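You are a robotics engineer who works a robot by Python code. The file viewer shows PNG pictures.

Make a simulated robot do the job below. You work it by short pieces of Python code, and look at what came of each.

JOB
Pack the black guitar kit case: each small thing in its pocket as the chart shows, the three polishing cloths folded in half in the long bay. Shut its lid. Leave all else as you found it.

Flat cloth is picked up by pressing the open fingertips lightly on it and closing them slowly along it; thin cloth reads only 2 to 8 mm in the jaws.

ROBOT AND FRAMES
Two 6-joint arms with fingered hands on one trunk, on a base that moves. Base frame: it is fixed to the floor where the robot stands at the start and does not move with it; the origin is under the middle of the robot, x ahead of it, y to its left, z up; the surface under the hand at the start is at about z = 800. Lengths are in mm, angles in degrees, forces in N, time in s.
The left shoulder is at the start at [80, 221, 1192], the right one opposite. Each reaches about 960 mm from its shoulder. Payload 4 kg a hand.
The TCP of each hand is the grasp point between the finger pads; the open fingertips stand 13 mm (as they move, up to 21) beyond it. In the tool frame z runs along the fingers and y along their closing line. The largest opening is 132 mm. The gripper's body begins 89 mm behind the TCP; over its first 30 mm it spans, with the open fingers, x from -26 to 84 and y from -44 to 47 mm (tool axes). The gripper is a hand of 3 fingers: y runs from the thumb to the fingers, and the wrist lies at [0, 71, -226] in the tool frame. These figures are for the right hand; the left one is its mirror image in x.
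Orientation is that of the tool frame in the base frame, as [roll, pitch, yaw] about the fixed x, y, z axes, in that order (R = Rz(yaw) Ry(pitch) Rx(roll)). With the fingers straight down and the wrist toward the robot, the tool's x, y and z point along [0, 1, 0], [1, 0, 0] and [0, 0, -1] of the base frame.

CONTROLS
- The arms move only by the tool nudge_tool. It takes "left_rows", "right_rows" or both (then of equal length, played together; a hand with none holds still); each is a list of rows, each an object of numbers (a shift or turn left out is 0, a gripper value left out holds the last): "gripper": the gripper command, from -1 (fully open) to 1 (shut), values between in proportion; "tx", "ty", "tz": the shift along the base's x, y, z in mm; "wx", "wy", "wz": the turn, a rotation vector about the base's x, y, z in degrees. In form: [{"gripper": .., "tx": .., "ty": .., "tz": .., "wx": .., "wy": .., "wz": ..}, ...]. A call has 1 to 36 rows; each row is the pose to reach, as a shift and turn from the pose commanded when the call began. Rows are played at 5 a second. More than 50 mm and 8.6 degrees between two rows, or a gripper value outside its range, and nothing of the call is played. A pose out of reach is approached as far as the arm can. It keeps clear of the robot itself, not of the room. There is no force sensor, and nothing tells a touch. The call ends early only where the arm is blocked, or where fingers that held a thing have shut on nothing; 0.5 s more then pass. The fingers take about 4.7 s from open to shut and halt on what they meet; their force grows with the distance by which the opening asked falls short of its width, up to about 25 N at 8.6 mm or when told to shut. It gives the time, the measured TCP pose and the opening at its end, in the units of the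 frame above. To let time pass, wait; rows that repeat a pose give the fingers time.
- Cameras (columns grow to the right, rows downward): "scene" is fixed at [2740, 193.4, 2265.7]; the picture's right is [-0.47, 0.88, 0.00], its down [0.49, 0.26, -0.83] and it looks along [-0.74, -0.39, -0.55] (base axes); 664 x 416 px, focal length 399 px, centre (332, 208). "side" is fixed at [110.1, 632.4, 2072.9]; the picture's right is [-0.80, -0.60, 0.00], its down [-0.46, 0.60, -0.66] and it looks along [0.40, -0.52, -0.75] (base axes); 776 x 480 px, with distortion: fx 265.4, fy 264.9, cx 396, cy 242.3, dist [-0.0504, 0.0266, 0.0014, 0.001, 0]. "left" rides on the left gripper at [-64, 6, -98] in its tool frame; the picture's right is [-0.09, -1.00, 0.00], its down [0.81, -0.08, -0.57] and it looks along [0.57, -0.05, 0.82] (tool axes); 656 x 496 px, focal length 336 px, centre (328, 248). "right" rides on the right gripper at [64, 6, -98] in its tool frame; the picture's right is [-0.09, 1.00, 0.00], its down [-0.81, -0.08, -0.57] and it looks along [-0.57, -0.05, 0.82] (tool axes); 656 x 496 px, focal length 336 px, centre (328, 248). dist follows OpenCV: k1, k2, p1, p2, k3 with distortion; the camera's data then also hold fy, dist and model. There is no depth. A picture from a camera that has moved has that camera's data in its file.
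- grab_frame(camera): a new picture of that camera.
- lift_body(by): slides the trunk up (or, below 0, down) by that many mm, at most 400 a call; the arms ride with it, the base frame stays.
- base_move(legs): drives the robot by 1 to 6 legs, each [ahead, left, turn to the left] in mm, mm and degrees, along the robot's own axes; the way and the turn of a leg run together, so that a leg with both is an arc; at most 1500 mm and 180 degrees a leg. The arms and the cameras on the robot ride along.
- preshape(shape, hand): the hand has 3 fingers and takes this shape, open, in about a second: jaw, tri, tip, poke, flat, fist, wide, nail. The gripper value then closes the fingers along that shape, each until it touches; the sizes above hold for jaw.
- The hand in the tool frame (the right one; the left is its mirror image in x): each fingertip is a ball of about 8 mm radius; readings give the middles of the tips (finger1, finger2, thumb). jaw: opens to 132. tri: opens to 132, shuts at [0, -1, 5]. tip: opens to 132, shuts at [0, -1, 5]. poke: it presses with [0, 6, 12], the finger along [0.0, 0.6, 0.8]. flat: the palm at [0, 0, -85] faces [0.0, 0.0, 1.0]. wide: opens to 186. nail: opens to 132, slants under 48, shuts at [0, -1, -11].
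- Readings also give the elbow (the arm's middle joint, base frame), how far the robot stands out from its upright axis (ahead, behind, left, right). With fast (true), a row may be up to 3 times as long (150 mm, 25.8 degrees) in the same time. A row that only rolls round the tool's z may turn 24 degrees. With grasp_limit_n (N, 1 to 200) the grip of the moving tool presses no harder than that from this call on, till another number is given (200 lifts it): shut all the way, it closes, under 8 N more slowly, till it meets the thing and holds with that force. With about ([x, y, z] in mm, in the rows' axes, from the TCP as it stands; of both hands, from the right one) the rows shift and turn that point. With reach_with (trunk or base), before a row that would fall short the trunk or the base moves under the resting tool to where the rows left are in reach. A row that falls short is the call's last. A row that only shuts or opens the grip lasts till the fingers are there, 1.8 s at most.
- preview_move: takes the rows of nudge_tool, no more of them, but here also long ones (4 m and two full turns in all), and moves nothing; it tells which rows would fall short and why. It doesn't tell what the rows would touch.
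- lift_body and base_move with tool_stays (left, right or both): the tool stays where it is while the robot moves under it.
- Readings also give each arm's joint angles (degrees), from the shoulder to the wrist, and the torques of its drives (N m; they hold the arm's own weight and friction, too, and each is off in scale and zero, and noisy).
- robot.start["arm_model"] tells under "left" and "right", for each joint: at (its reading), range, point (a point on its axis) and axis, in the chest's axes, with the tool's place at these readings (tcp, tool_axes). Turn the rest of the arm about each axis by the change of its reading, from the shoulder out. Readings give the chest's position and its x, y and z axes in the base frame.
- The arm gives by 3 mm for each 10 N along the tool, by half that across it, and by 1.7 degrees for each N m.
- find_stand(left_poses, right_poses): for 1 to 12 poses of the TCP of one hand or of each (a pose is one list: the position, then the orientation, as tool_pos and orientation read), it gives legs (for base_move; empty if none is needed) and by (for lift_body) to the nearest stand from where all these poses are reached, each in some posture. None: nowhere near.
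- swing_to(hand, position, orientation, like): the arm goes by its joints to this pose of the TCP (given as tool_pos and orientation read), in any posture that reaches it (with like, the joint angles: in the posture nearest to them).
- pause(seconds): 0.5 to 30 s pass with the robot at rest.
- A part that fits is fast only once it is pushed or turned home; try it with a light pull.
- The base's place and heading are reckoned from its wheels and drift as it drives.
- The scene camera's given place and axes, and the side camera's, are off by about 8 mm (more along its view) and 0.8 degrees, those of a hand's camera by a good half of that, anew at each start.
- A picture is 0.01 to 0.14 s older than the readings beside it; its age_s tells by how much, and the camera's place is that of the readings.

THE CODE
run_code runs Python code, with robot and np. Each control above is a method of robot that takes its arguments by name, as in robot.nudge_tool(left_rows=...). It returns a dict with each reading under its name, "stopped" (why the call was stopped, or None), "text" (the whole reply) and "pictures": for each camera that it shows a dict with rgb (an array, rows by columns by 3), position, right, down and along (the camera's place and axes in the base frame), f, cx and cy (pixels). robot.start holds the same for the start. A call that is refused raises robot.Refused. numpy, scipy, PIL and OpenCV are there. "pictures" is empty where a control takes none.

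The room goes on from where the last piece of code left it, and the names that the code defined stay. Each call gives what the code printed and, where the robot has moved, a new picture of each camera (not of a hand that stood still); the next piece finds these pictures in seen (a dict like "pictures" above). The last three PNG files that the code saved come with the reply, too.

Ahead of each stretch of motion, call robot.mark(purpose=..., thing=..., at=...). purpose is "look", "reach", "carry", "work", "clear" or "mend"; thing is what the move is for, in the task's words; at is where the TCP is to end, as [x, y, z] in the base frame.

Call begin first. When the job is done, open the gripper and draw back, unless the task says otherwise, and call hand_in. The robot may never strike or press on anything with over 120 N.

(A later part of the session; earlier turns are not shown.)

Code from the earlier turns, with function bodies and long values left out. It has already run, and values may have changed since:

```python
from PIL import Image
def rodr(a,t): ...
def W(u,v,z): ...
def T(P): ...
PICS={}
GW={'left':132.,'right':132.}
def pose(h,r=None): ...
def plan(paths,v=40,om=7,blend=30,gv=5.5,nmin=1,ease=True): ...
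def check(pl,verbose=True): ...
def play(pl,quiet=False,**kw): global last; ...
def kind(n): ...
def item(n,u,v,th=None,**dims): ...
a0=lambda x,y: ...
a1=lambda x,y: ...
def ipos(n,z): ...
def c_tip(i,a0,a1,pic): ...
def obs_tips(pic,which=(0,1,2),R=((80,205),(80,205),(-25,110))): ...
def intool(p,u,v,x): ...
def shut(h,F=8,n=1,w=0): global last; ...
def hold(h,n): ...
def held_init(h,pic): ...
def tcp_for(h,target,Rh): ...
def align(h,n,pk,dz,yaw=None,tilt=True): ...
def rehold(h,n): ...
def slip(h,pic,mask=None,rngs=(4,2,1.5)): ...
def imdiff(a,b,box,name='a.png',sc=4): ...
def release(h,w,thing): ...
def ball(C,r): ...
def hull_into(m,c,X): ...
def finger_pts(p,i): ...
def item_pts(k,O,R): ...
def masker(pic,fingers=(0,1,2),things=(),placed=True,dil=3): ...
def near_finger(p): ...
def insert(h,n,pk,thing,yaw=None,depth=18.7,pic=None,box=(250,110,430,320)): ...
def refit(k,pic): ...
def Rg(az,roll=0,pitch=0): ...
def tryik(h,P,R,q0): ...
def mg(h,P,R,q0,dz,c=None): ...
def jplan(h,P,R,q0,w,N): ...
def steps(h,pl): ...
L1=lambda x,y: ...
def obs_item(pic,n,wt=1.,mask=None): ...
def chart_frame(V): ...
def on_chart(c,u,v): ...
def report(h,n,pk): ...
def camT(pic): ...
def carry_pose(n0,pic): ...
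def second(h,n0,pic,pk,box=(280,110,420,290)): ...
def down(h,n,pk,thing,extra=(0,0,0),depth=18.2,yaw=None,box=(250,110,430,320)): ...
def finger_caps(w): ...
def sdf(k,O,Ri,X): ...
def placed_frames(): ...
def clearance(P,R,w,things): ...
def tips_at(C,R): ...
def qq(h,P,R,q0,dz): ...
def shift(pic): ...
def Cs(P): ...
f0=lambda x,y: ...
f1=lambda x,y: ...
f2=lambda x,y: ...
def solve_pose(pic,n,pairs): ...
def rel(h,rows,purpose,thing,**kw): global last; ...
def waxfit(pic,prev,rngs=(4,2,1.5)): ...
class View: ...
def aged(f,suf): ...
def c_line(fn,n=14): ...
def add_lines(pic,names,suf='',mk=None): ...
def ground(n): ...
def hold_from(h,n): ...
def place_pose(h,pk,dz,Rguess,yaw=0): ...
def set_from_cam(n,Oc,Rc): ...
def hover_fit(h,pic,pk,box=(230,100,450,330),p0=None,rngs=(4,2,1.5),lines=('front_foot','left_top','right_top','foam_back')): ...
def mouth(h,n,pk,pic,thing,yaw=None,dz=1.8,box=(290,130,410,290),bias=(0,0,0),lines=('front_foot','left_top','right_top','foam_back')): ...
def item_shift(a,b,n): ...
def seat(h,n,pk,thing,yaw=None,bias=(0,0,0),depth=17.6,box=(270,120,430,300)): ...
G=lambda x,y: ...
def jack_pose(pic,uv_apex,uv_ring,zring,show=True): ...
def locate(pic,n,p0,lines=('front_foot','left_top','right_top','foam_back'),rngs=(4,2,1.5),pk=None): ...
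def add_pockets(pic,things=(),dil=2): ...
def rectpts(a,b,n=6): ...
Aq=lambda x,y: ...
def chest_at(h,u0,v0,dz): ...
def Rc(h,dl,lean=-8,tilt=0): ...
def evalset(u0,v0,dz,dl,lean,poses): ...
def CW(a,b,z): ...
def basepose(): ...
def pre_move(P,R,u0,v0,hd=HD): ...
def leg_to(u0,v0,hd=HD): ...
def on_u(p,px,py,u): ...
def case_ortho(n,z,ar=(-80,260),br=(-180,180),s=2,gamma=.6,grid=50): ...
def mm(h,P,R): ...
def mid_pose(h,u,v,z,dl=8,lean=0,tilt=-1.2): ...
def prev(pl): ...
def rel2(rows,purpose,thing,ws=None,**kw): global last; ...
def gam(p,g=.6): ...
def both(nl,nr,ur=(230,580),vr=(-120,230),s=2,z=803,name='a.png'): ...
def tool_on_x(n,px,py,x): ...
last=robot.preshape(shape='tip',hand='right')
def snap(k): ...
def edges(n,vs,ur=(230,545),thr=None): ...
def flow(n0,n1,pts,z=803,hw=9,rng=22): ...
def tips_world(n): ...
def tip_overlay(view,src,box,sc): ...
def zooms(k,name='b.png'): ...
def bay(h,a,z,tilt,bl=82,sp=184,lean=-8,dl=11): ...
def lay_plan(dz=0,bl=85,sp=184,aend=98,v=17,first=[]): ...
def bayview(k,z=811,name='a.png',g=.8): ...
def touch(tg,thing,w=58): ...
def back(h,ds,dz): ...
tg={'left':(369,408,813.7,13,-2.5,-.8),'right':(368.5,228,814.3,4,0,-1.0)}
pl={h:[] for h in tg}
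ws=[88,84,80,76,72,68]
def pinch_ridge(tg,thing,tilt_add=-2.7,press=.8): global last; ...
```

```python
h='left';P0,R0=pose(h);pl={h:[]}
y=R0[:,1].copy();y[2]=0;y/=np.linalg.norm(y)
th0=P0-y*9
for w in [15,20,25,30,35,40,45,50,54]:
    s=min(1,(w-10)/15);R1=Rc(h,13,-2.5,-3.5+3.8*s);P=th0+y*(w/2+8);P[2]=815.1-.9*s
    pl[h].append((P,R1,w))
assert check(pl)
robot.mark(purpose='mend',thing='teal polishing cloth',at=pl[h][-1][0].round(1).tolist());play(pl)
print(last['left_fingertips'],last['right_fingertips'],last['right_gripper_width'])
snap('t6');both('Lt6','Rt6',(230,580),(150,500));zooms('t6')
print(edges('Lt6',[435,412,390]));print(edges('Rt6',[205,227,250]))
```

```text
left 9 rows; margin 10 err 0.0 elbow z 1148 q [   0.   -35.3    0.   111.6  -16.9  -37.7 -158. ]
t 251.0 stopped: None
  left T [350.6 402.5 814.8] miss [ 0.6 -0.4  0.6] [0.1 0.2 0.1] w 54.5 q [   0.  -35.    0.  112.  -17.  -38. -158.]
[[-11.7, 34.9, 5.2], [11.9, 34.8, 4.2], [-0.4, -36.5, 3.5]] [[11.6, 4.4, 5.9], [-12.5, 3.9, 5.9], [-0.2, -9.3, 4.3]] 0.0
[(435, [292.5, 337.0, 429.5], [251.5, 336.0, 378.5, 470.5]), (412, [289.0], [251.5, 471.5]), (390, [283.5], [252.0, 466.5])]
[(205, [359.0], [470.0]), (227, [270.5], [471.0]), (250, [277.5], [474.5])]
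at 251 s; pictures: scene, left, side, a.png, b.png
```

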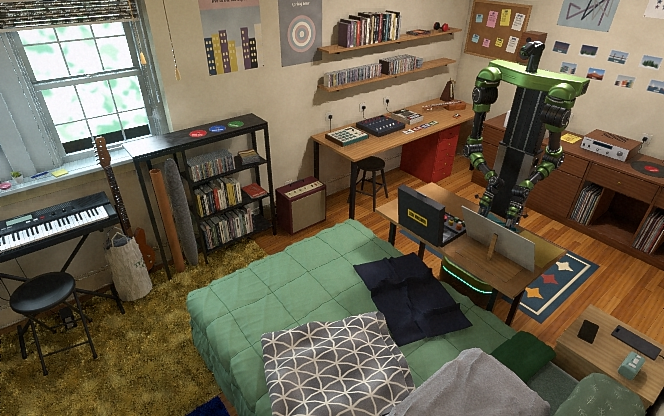

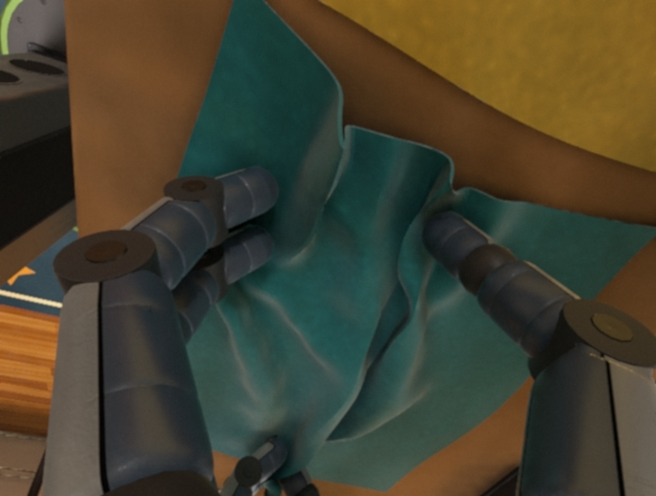

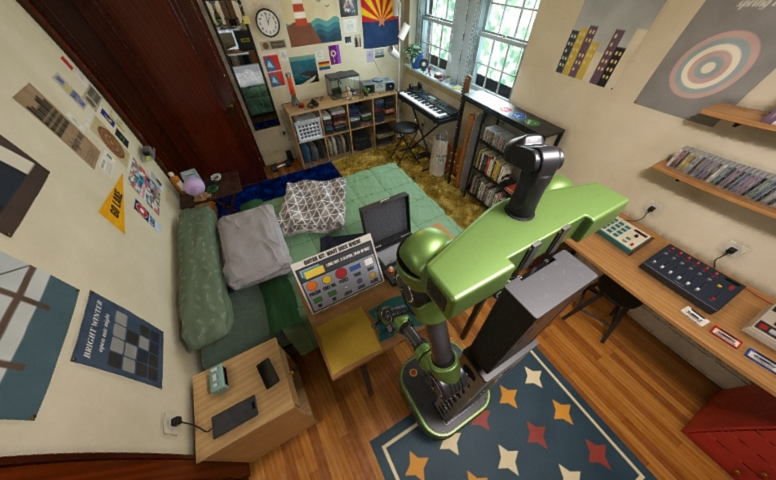

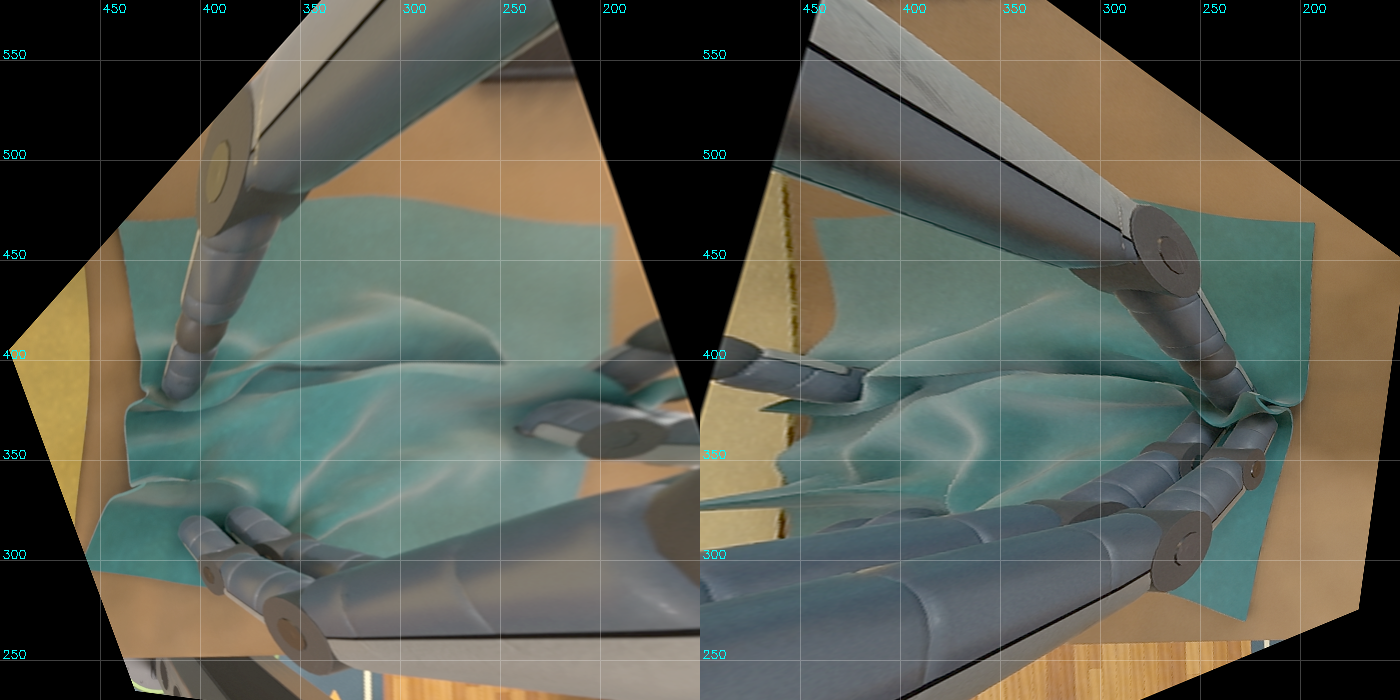

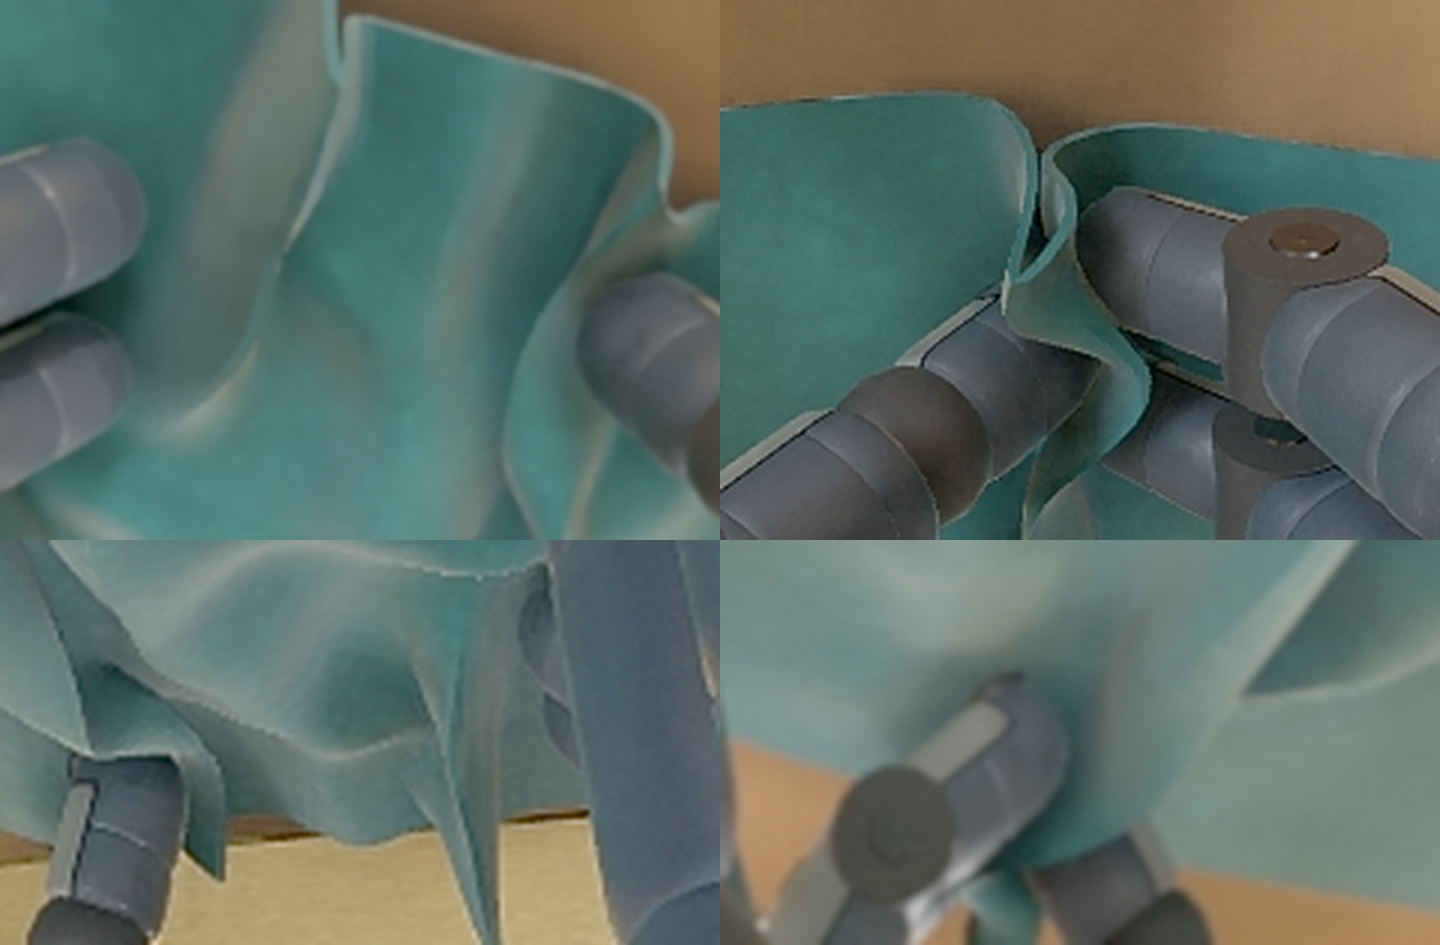

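```python
h='left';P0,R0=pose(h);pl={h:[]}
P1,R1=mid_pose(h,368.5,405,814.9,13,-2.5,2.0)
seq=[(0,10,54),(0,22,53),(.1,30,50),(.3,32,45),(.55,32,39),(.8,32,33),(1,30,28),(1,24,26),(1,15,26),(1,7,26),(1,2.5,26),(1,0,26)]
for s,dz,w in seq:
    P=P0+(P1-P0)*s;P[2]=P1[2]+dz;pl[h].append((P,R1,w))
assert check(pl)
robot.mark(purpose='mend',thing='teal polishing cloth',at=P1.round(1).tolist());play(pl)
print(last['left_fingertips'],last['right_fingertips'],last['right_gripper_width'])
snap('t7');both('Lt7','Rt7',(230,580),(150,500));zooms('t7')
print(edges('Lt7',[435,412,390]));print(edges('Rt7',[205,227,250]))
```

```text
left 12 rows; margin 11 err 0.0 elbow z 1155 q [   0.8  -33.5    0.   110.6  -16.4  -36.5 -158.8]
t 254.0 stopped: None
  left T [369.  405.3 815.6] miss [0.6 0.1 0.7] [ 0.1 -0.1  0.1] w 26.2 q [   1.  -33.    0.  111.  -17.  -37. -158.]
[[-12.5, 20.6, 5.5], [11.0, 19.9, 5.0], [0.2, -21.8, 4.8]] [[11.6, 4.4, 5.9], [-12.5, 3.9, 5.9], [-0.2, -9.3, 4.3]] 0.0
[(435, [291.5, 426.5], [377.0, 470.0]), (412, [288.5], [471.5]), (390, [284.5, 486.5], [252.5, 471.0, 488.0])]
[(205, [359.5], [470.0]), (227, [270.5], [471.0]), (250, [277.5], [474.5])]
at 254 s; pictures: scene, left, side, a.png, b.png
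```

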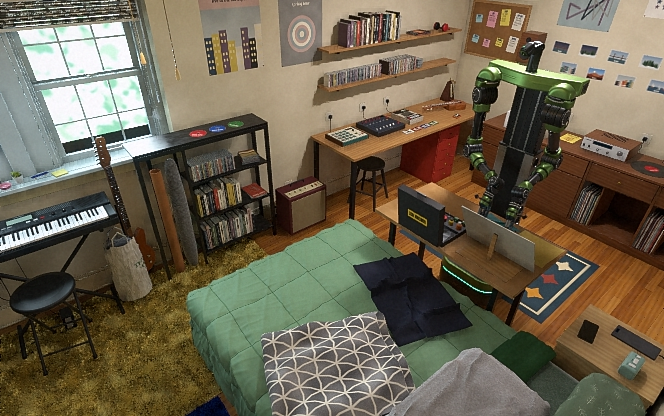

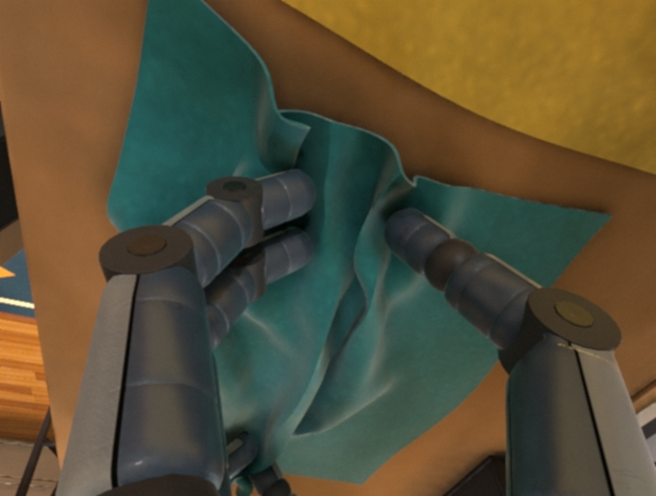

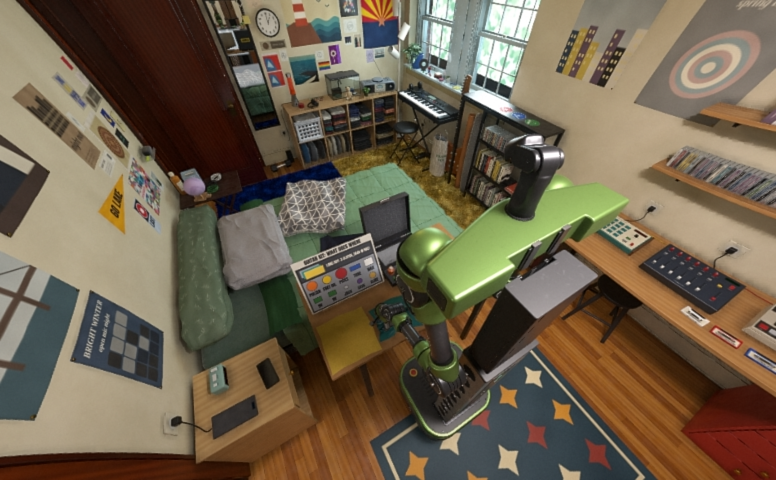

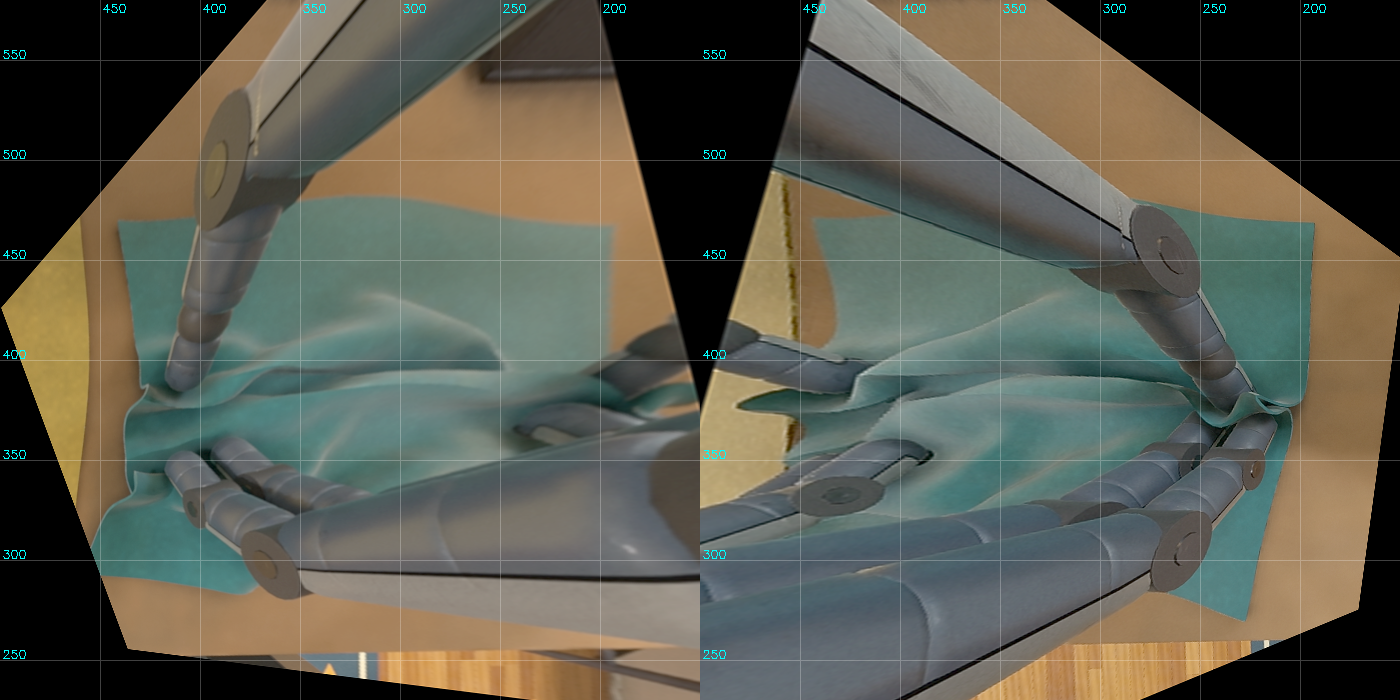

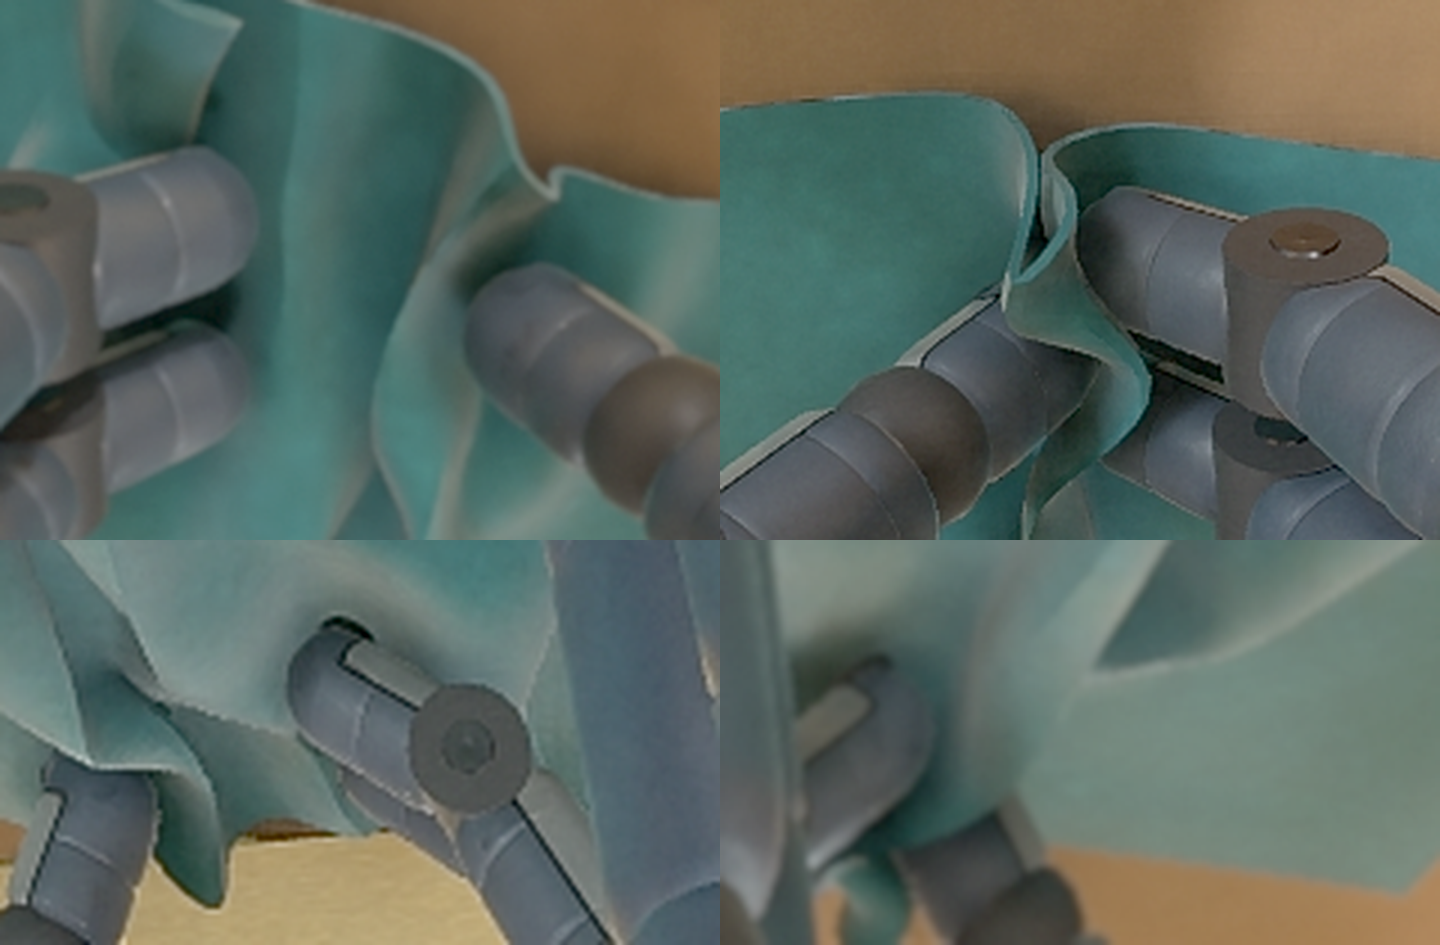

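```python
ws=[21,16,0,0,0,0,0]
rel2({'left':[(0,0,.1*i) for i in range(1,8)]},'reach','teal polishing cloth',ws=ws,grasp_limit_n=10)
snap('t8');both('Lt8','Rt8',(230,580),(150,500));zooms('t8')
```

```text
t 256.5 None
left moved [ 0.   0.2 -0.9] T [369.  405.6 814.7] w 8.0 [[-12.3, 8.5, 4.0], [12.5, 8.3, 4.1], [-1.0, -8.2, 2.3]] [-1.18, -1.14, -0.38, 6.89, -0.07, 0.03, 0.31]
at 257 s; pictures: scene, left, side, a.png, b.png
```

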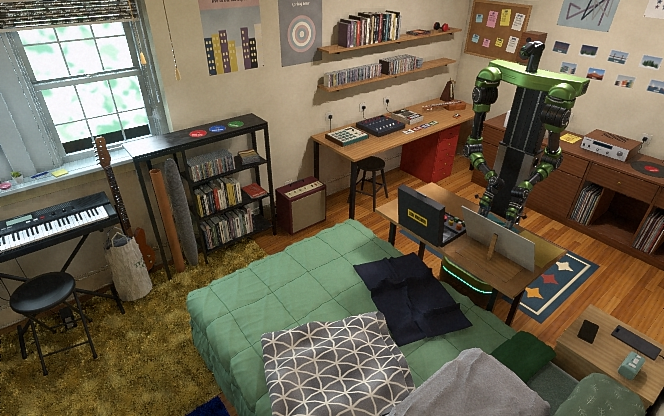

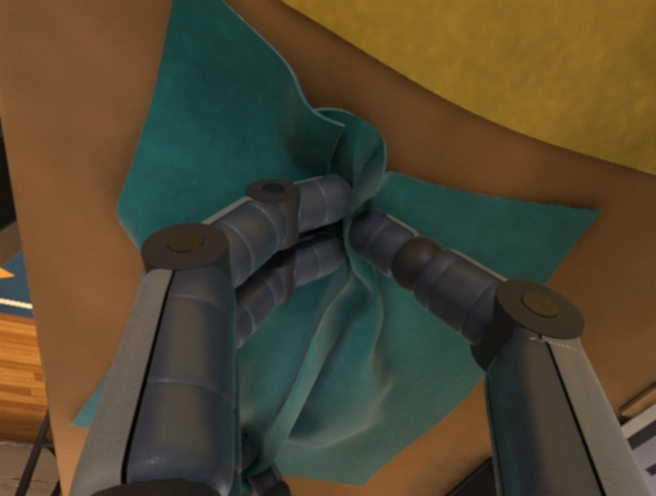

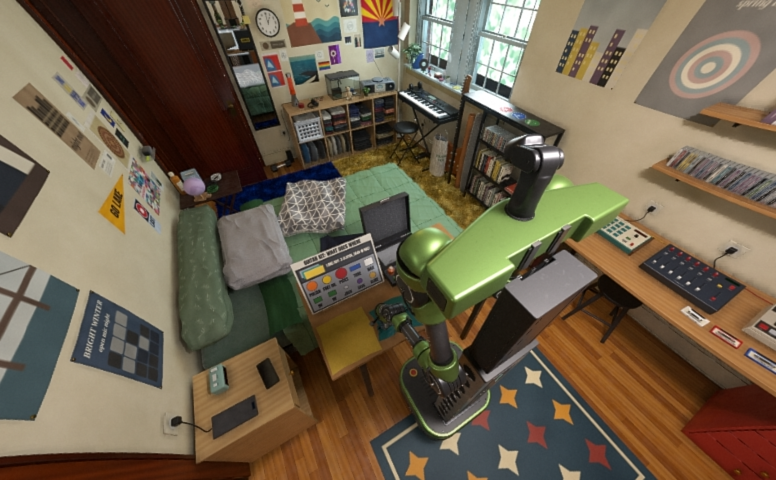

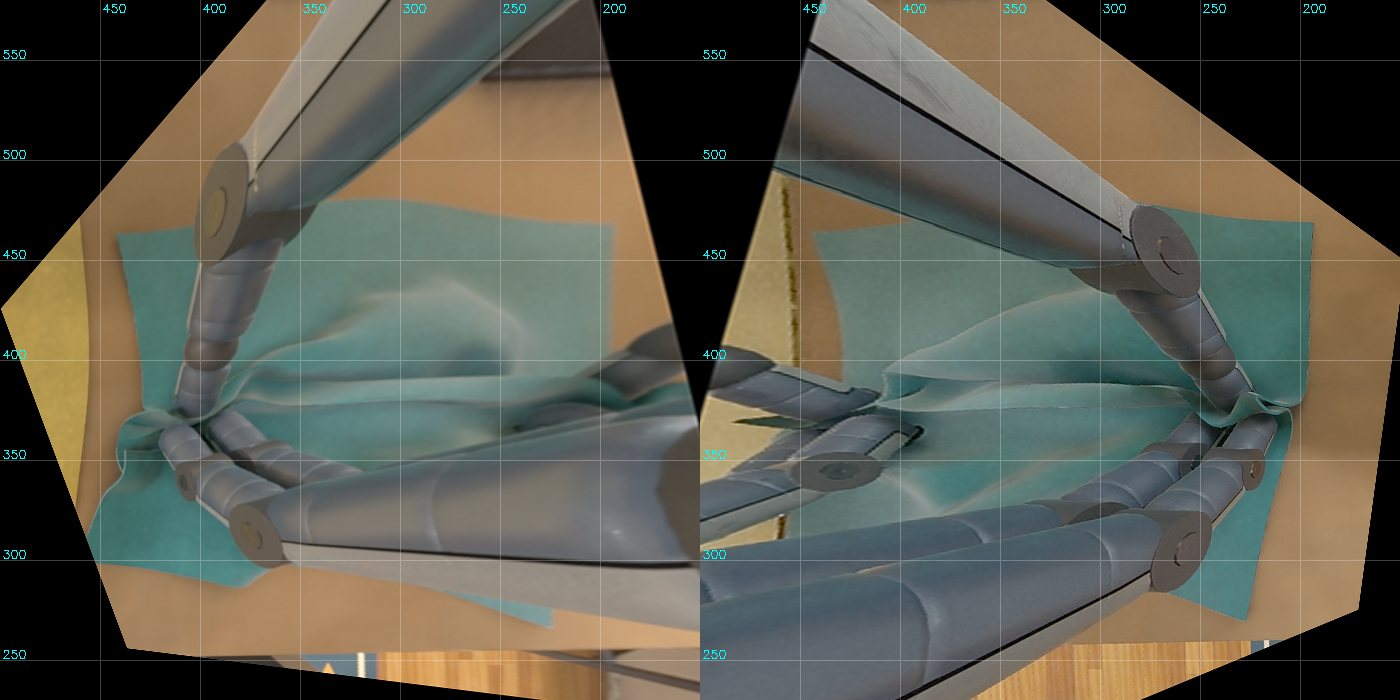

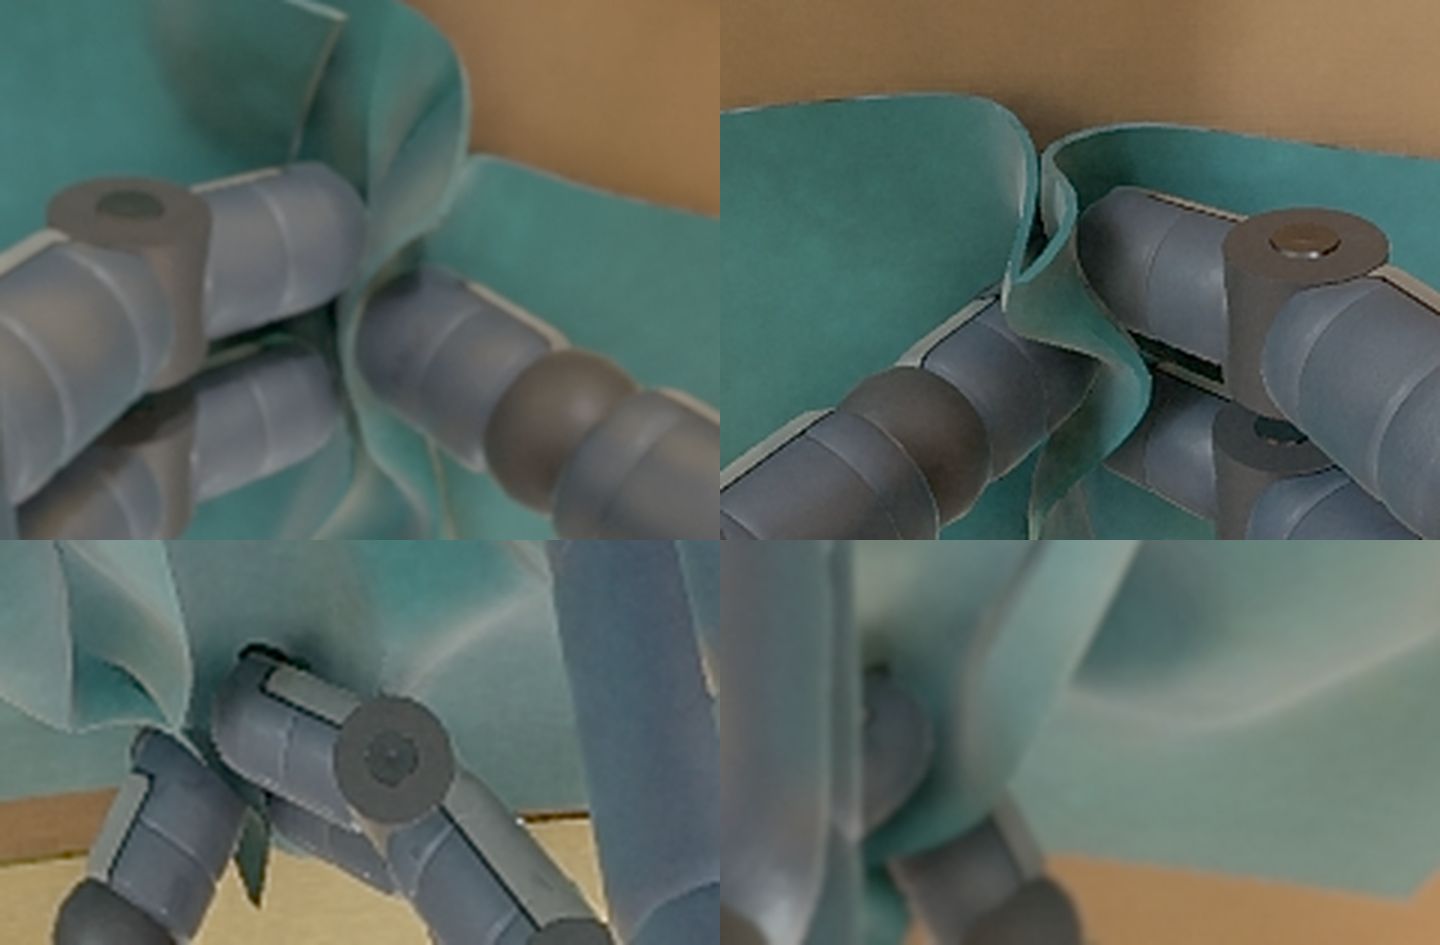

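```python
paths={}
for h,off in(('left',0),('right',-181)):
    dl=(13,12,11) if h=='left' else (5,8,10); ln=(-5,-7,-8) if h=='left' else (-2,-6,-8)
    paths[h]=[(W(378,398+off+1,875),Rc(h,dl[0],ln[0],0),0),(W(425,330+off,970),Rc(h,dl[1],ln[1],3),0),(W(520,225+off,1008),Rc(h,dl[2],ln[2],6),0)]
pl=plan(paths,v=32,blend=35);check(pl)
if prev(pl):
    robot.mark(purpose='carry',thing='teal polishing cloth',at=bay('right',207,975,12,85,181)[0].round(1).tolist());play(pl)
    snap('t9')
    Image.fromarray(np.hstack([gam(PICS['Lt9'],.8)['rgb'],gam(PICS['Rt9'],.8)['rgb']])).resize((1968,744),Image.LANCZOS).save('a.png')
```

```text
left 13 rows; margin 14 err 0.0 elbow z 1110 q [ -35.7   -2.4    0.   118.5  -36.3  -85.  -142.6]
right 13 rows; margin 18 err 0.0 elbow z 1109 q [ -17.8  -13.1    0.   128.5  -14.3  -70.2 -150. ]
every row is in reach
t 260.6 stopped: None
  left T [ 521.   224.8 1008. ] miss [ 0.8 -0.5  0. ] [-0.1 -0.   0.1] w 3.5 q [ -36.   -3.    0.  119.  -36.  -85. -142.]
  right T [ 519.2   44.2 1006.1] miss [-0.6  0.5 -1.9] [0.  0.2 0.2] w 0.0 q [ -18.  -13.    0.  128.  -14.  -70. -150.]
at 261 s; pictures: scene, right, left, side, a.png
```

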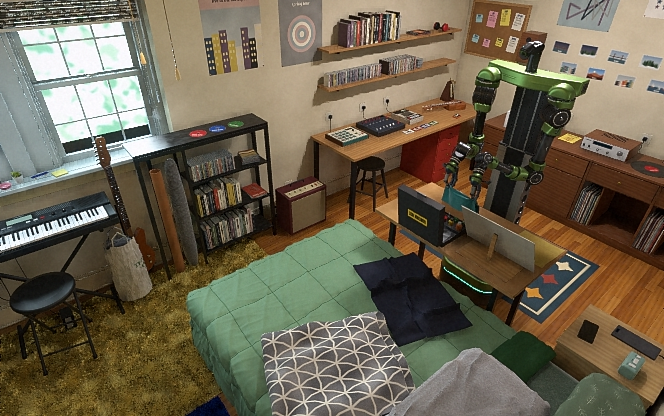

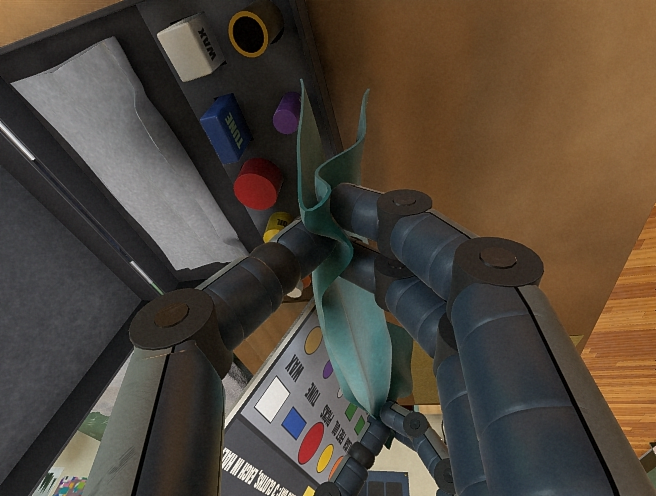

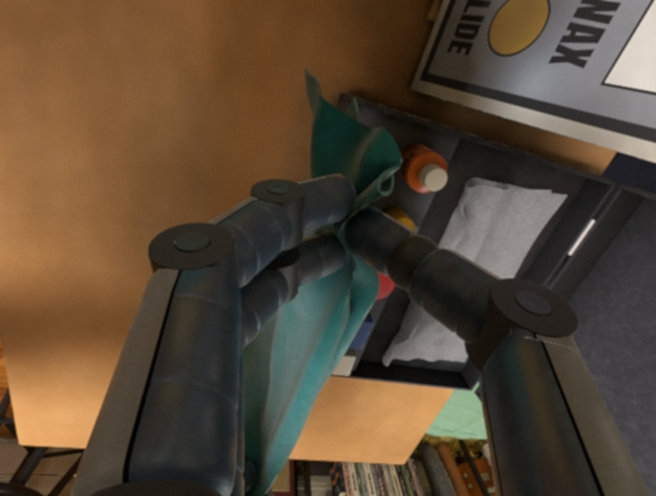

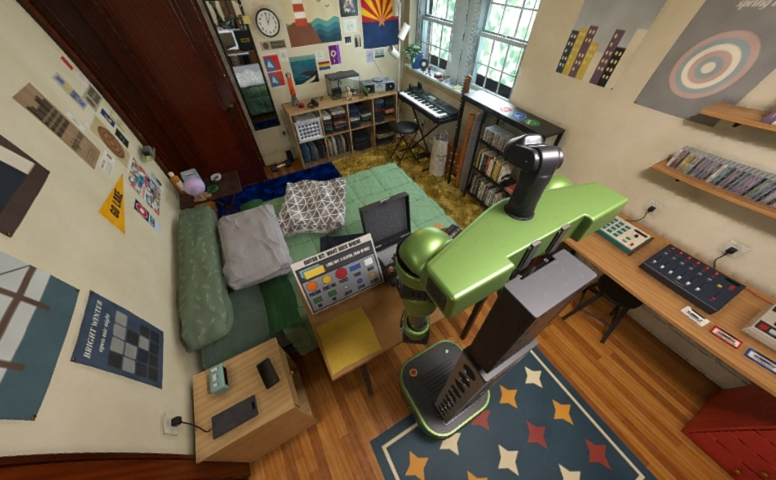

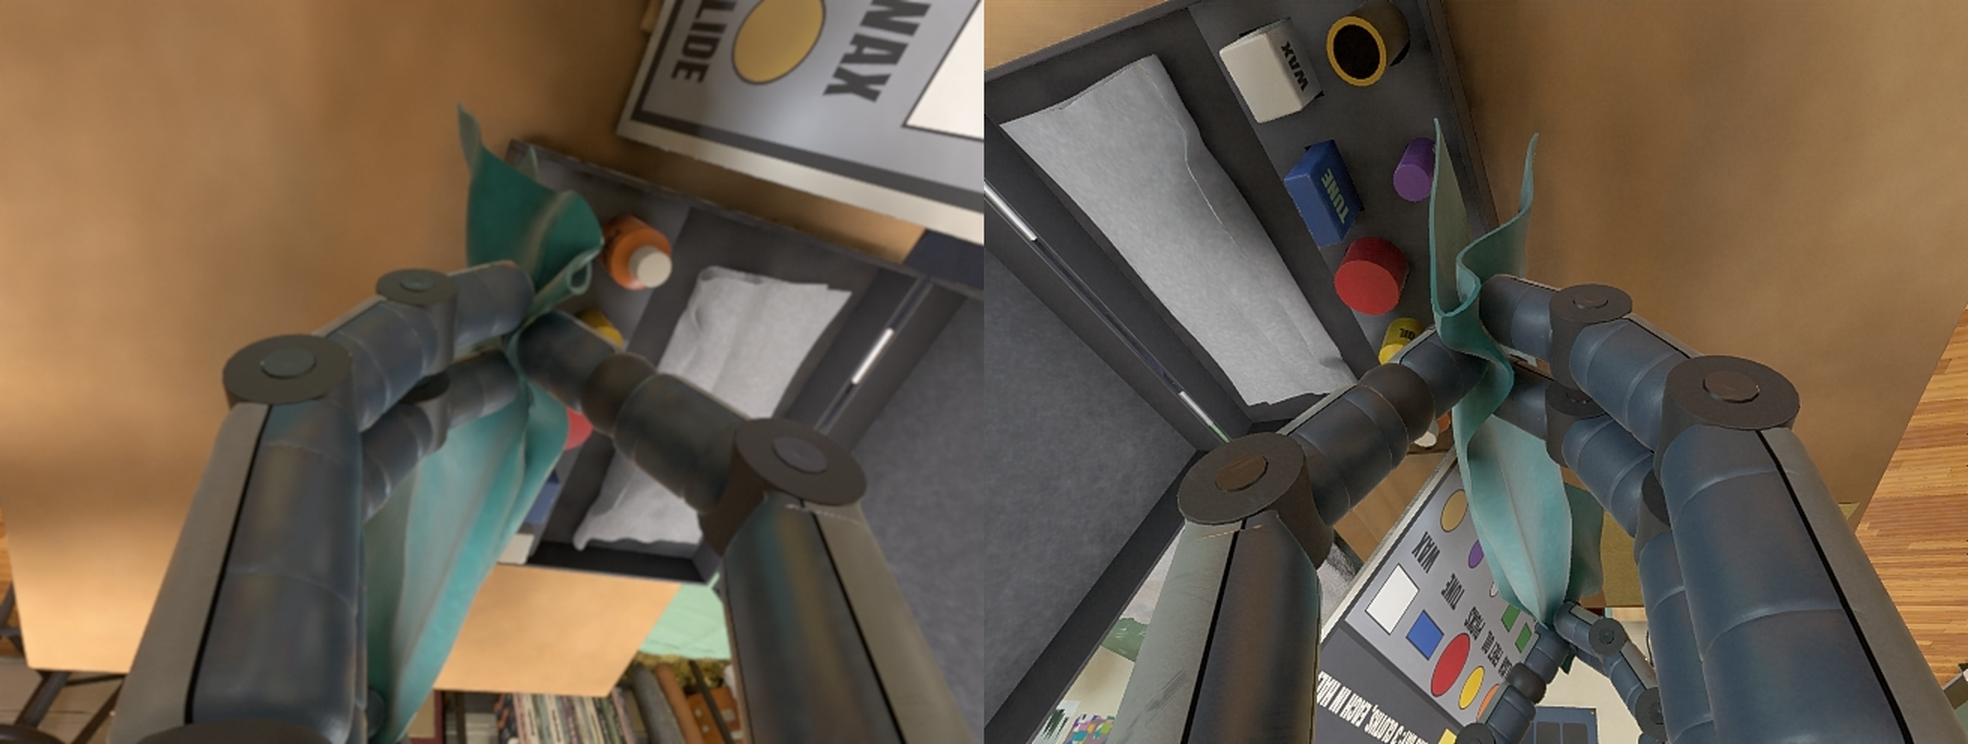

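```python
for a,t,z in[(108,10,832),(112,15,832),(116,20,832),(120,25,833),(114,20,836)]:
    print(a,t,[[min(min(v) for v in clearance(*bay(h,a,z,t,86,185),w,placed_frames()).values() or [[99]]) for w in(0,20)] for h in('left','right')],mm('left',*bay('left',a,z,t,86,185)),mm('right',*bay('right',a,z,t,86,185)))
```

```text
108 10 [[16.5, 11.5], [12.6, 8.1]]  51(j7)  20(j7)
112 15 [[14.8, 9.4], [10.1, 5.0]]  55(j4)  24(j7)
116 20 [[13.8, 8.4], [8.7, 3.3]]  56(j4)  30(j7)
120 25 [[13.1, 8.4], [7.9, 3.2]]  55(j4)  42(j7)
114 20 [[13.3, 7.9], [8.5, 3.2]]  57(j4)  29(j7)
at 261 s; pictures: none, as the robot has not moved
```

```python
BL,SP=86,185
pa=plan({h:[bay(h,70,1005,10,BL,SP-1)+(0,),bay(h,190,985,12,BL,SP)+(0,),bay(h,214,952,12,BL,SP)+(0,)] for h in('left','right')},v=32,blend=35)
def seq_rows(wp,bl,sp,step=16):
    wp=np.array(wp,float);d=np.r_[0,np.cumsum(np.linalg.norm(np.diff(wp[:,:2],axis=0),axis=1))]
    n=int(np.ceil(d[-1]/step))+1;wt=np.ones(n);wt[0]=.7;wt[-1]=.35;wt[-2]=.75;ss=np.cumsum(wt)/wt.sum()*d[-1]
    return {h:[bay(h,*[np.interp(s,d,wp[:,i]) for i in range(3)],bl,sp)+(0,) for s in ss] for h in('left','right')}
pb=seq_rows([(214,952,12),(215,938,12),(212,927,13),(197,913,14),(160,876,16),(128,843,18),(117,832,18)],BL,SP)
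pl={h:pa[h]+pb[h] for h in pa};check(pl)
if prev(pl):
    robot.mark(purpose='carry',thing='teal polishing cloth',at=pl['right'][-1][0].round(1).tolist());play(pl)
    snap('t10');bayview('t10',815)
```

```text
left 23 rows; margin 29 err 0.0 elbow z 1111 q [ -28.3   19.2    0.    57.5  -58.1  -44.  -109.1]
right 23 rows; margin 14 err 0.0 elbow z 1109 q [  -7.5    7.5    0.    73.   -19.6  -22.6 -144.5]
every row is in reach
t 265.7 stopped: None
  left T [706.8 201.5 830.7] miss [-0.8 -0.9 -0.9] [ 0.1 -0.  -0.4] w 3.5 q [ -28.   19.    0.   58.  -58.  -44. -109.]
  right T [713.   18.2 830.8] miss [ 0.4  0.3 -0.6] [0.2 0.1 0.2] w 0.0 q [  -8.    8.    0.   73.  -19.  -23. -145.]
at 266 s; pictures: scene, right, left, side, a.png
```

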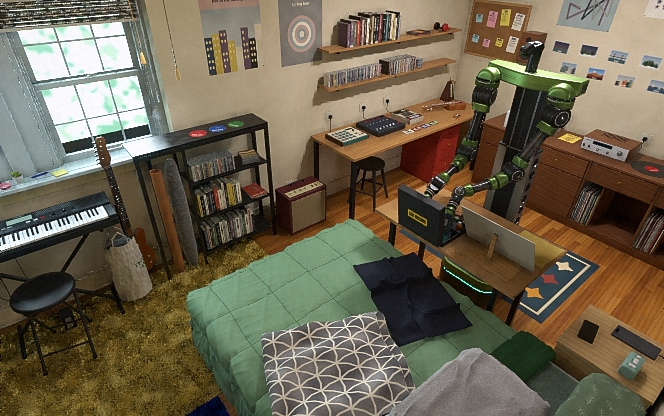

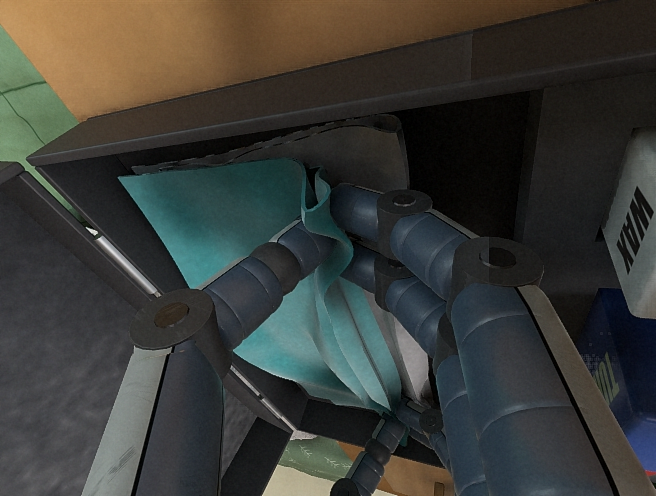

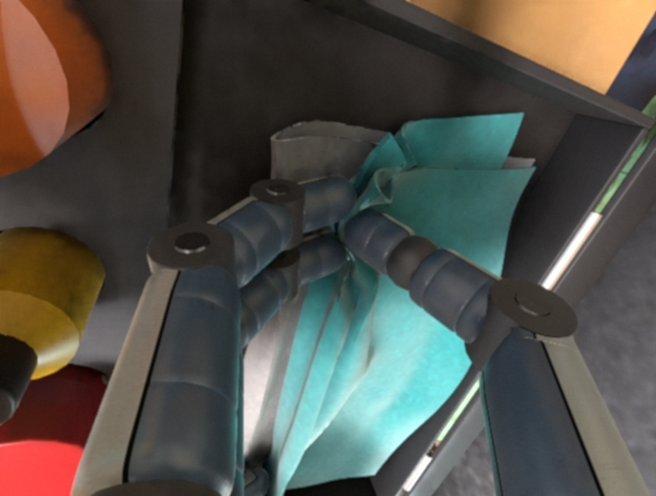

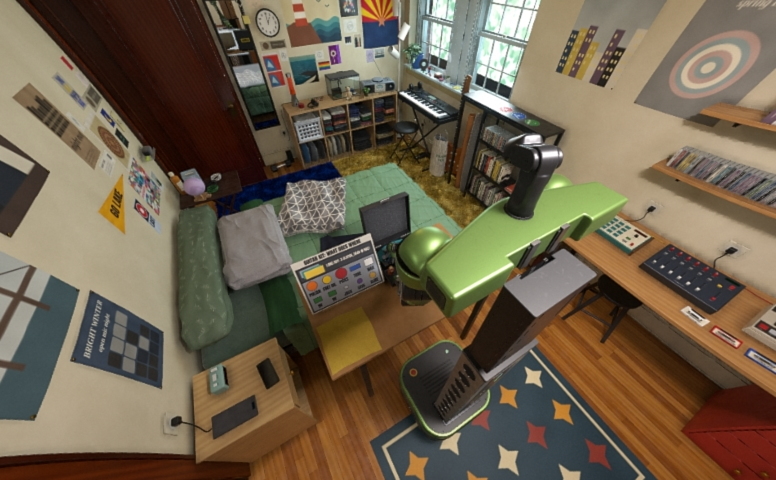

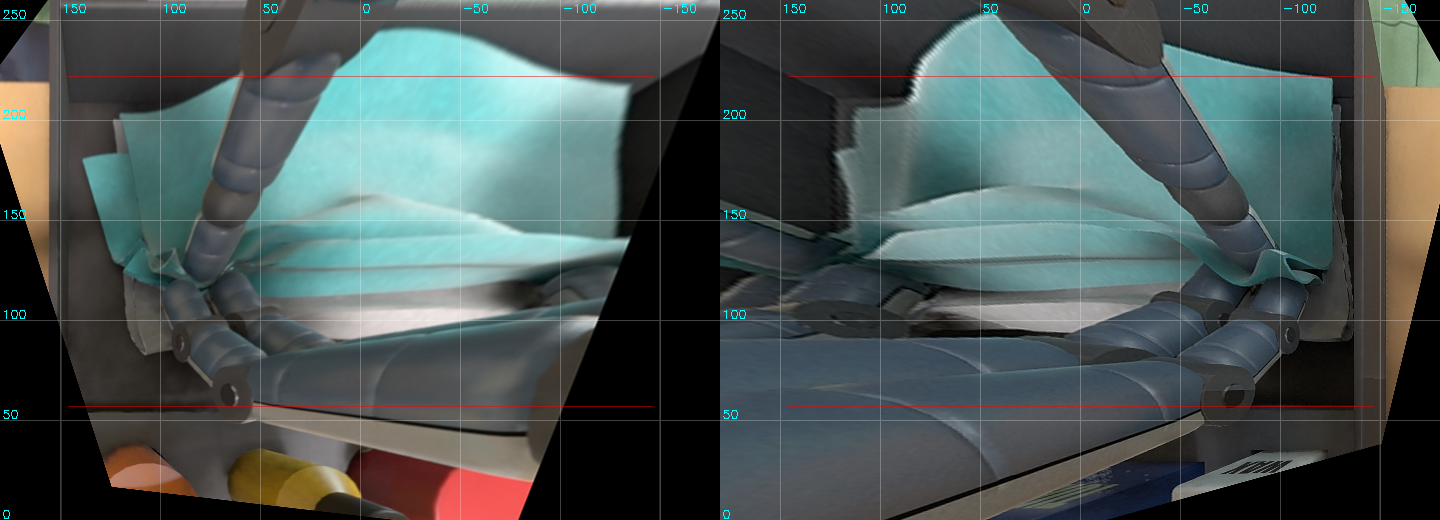

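```python
pl=seq_rows([(117,832,18),(110,839,11),(100,840,3),(95,836,0)],BL,SP,step=6);check(pl)
print([[min(min(v) for v in clearance(*bay(h,95,836,0,86,185),w,placed_frames()).values() or [[99]]) for w in(0,20)] for h in('left','right')])
robot.mark(purpose='work',thing='teal polishing cloth',at=pl['right'][-1][0].round(1).tolist());play(pl)
snap('t11');bayview('t11',815)
```

```text
left 6 rows; margin 41 err 0.0 elbow z 1144 q [ -25.9   25.3    0.    54.6  -35.8  -54.3 -131.2]
right 6 rows; margin 16 err 0.0 elbow z 1119 q [  -6.9   13.4    0.    72.1   -8.1  -44.6 -155.7]
[[16.5, 11.5], [15.1, 8.7]]
t 267.4 stopped: None
  left T [688.1 201.5 835.8] miss [-0.  -0.6 -0.1] [-0.1 -0.3 -0.1] w 3.2 q [ -26.   25.    0.   55.  -36.  -54. -131.]
  right T [693.1  17.1 835.6] miss [-0.4  0.1 -0.3] [-0.2 -0.1 -0.3] w 0.0 q [  -7.   13.    0.   72.   -8.  -44. -155.]
at 267 s; pictures: scene, right, left, side, a.png
```

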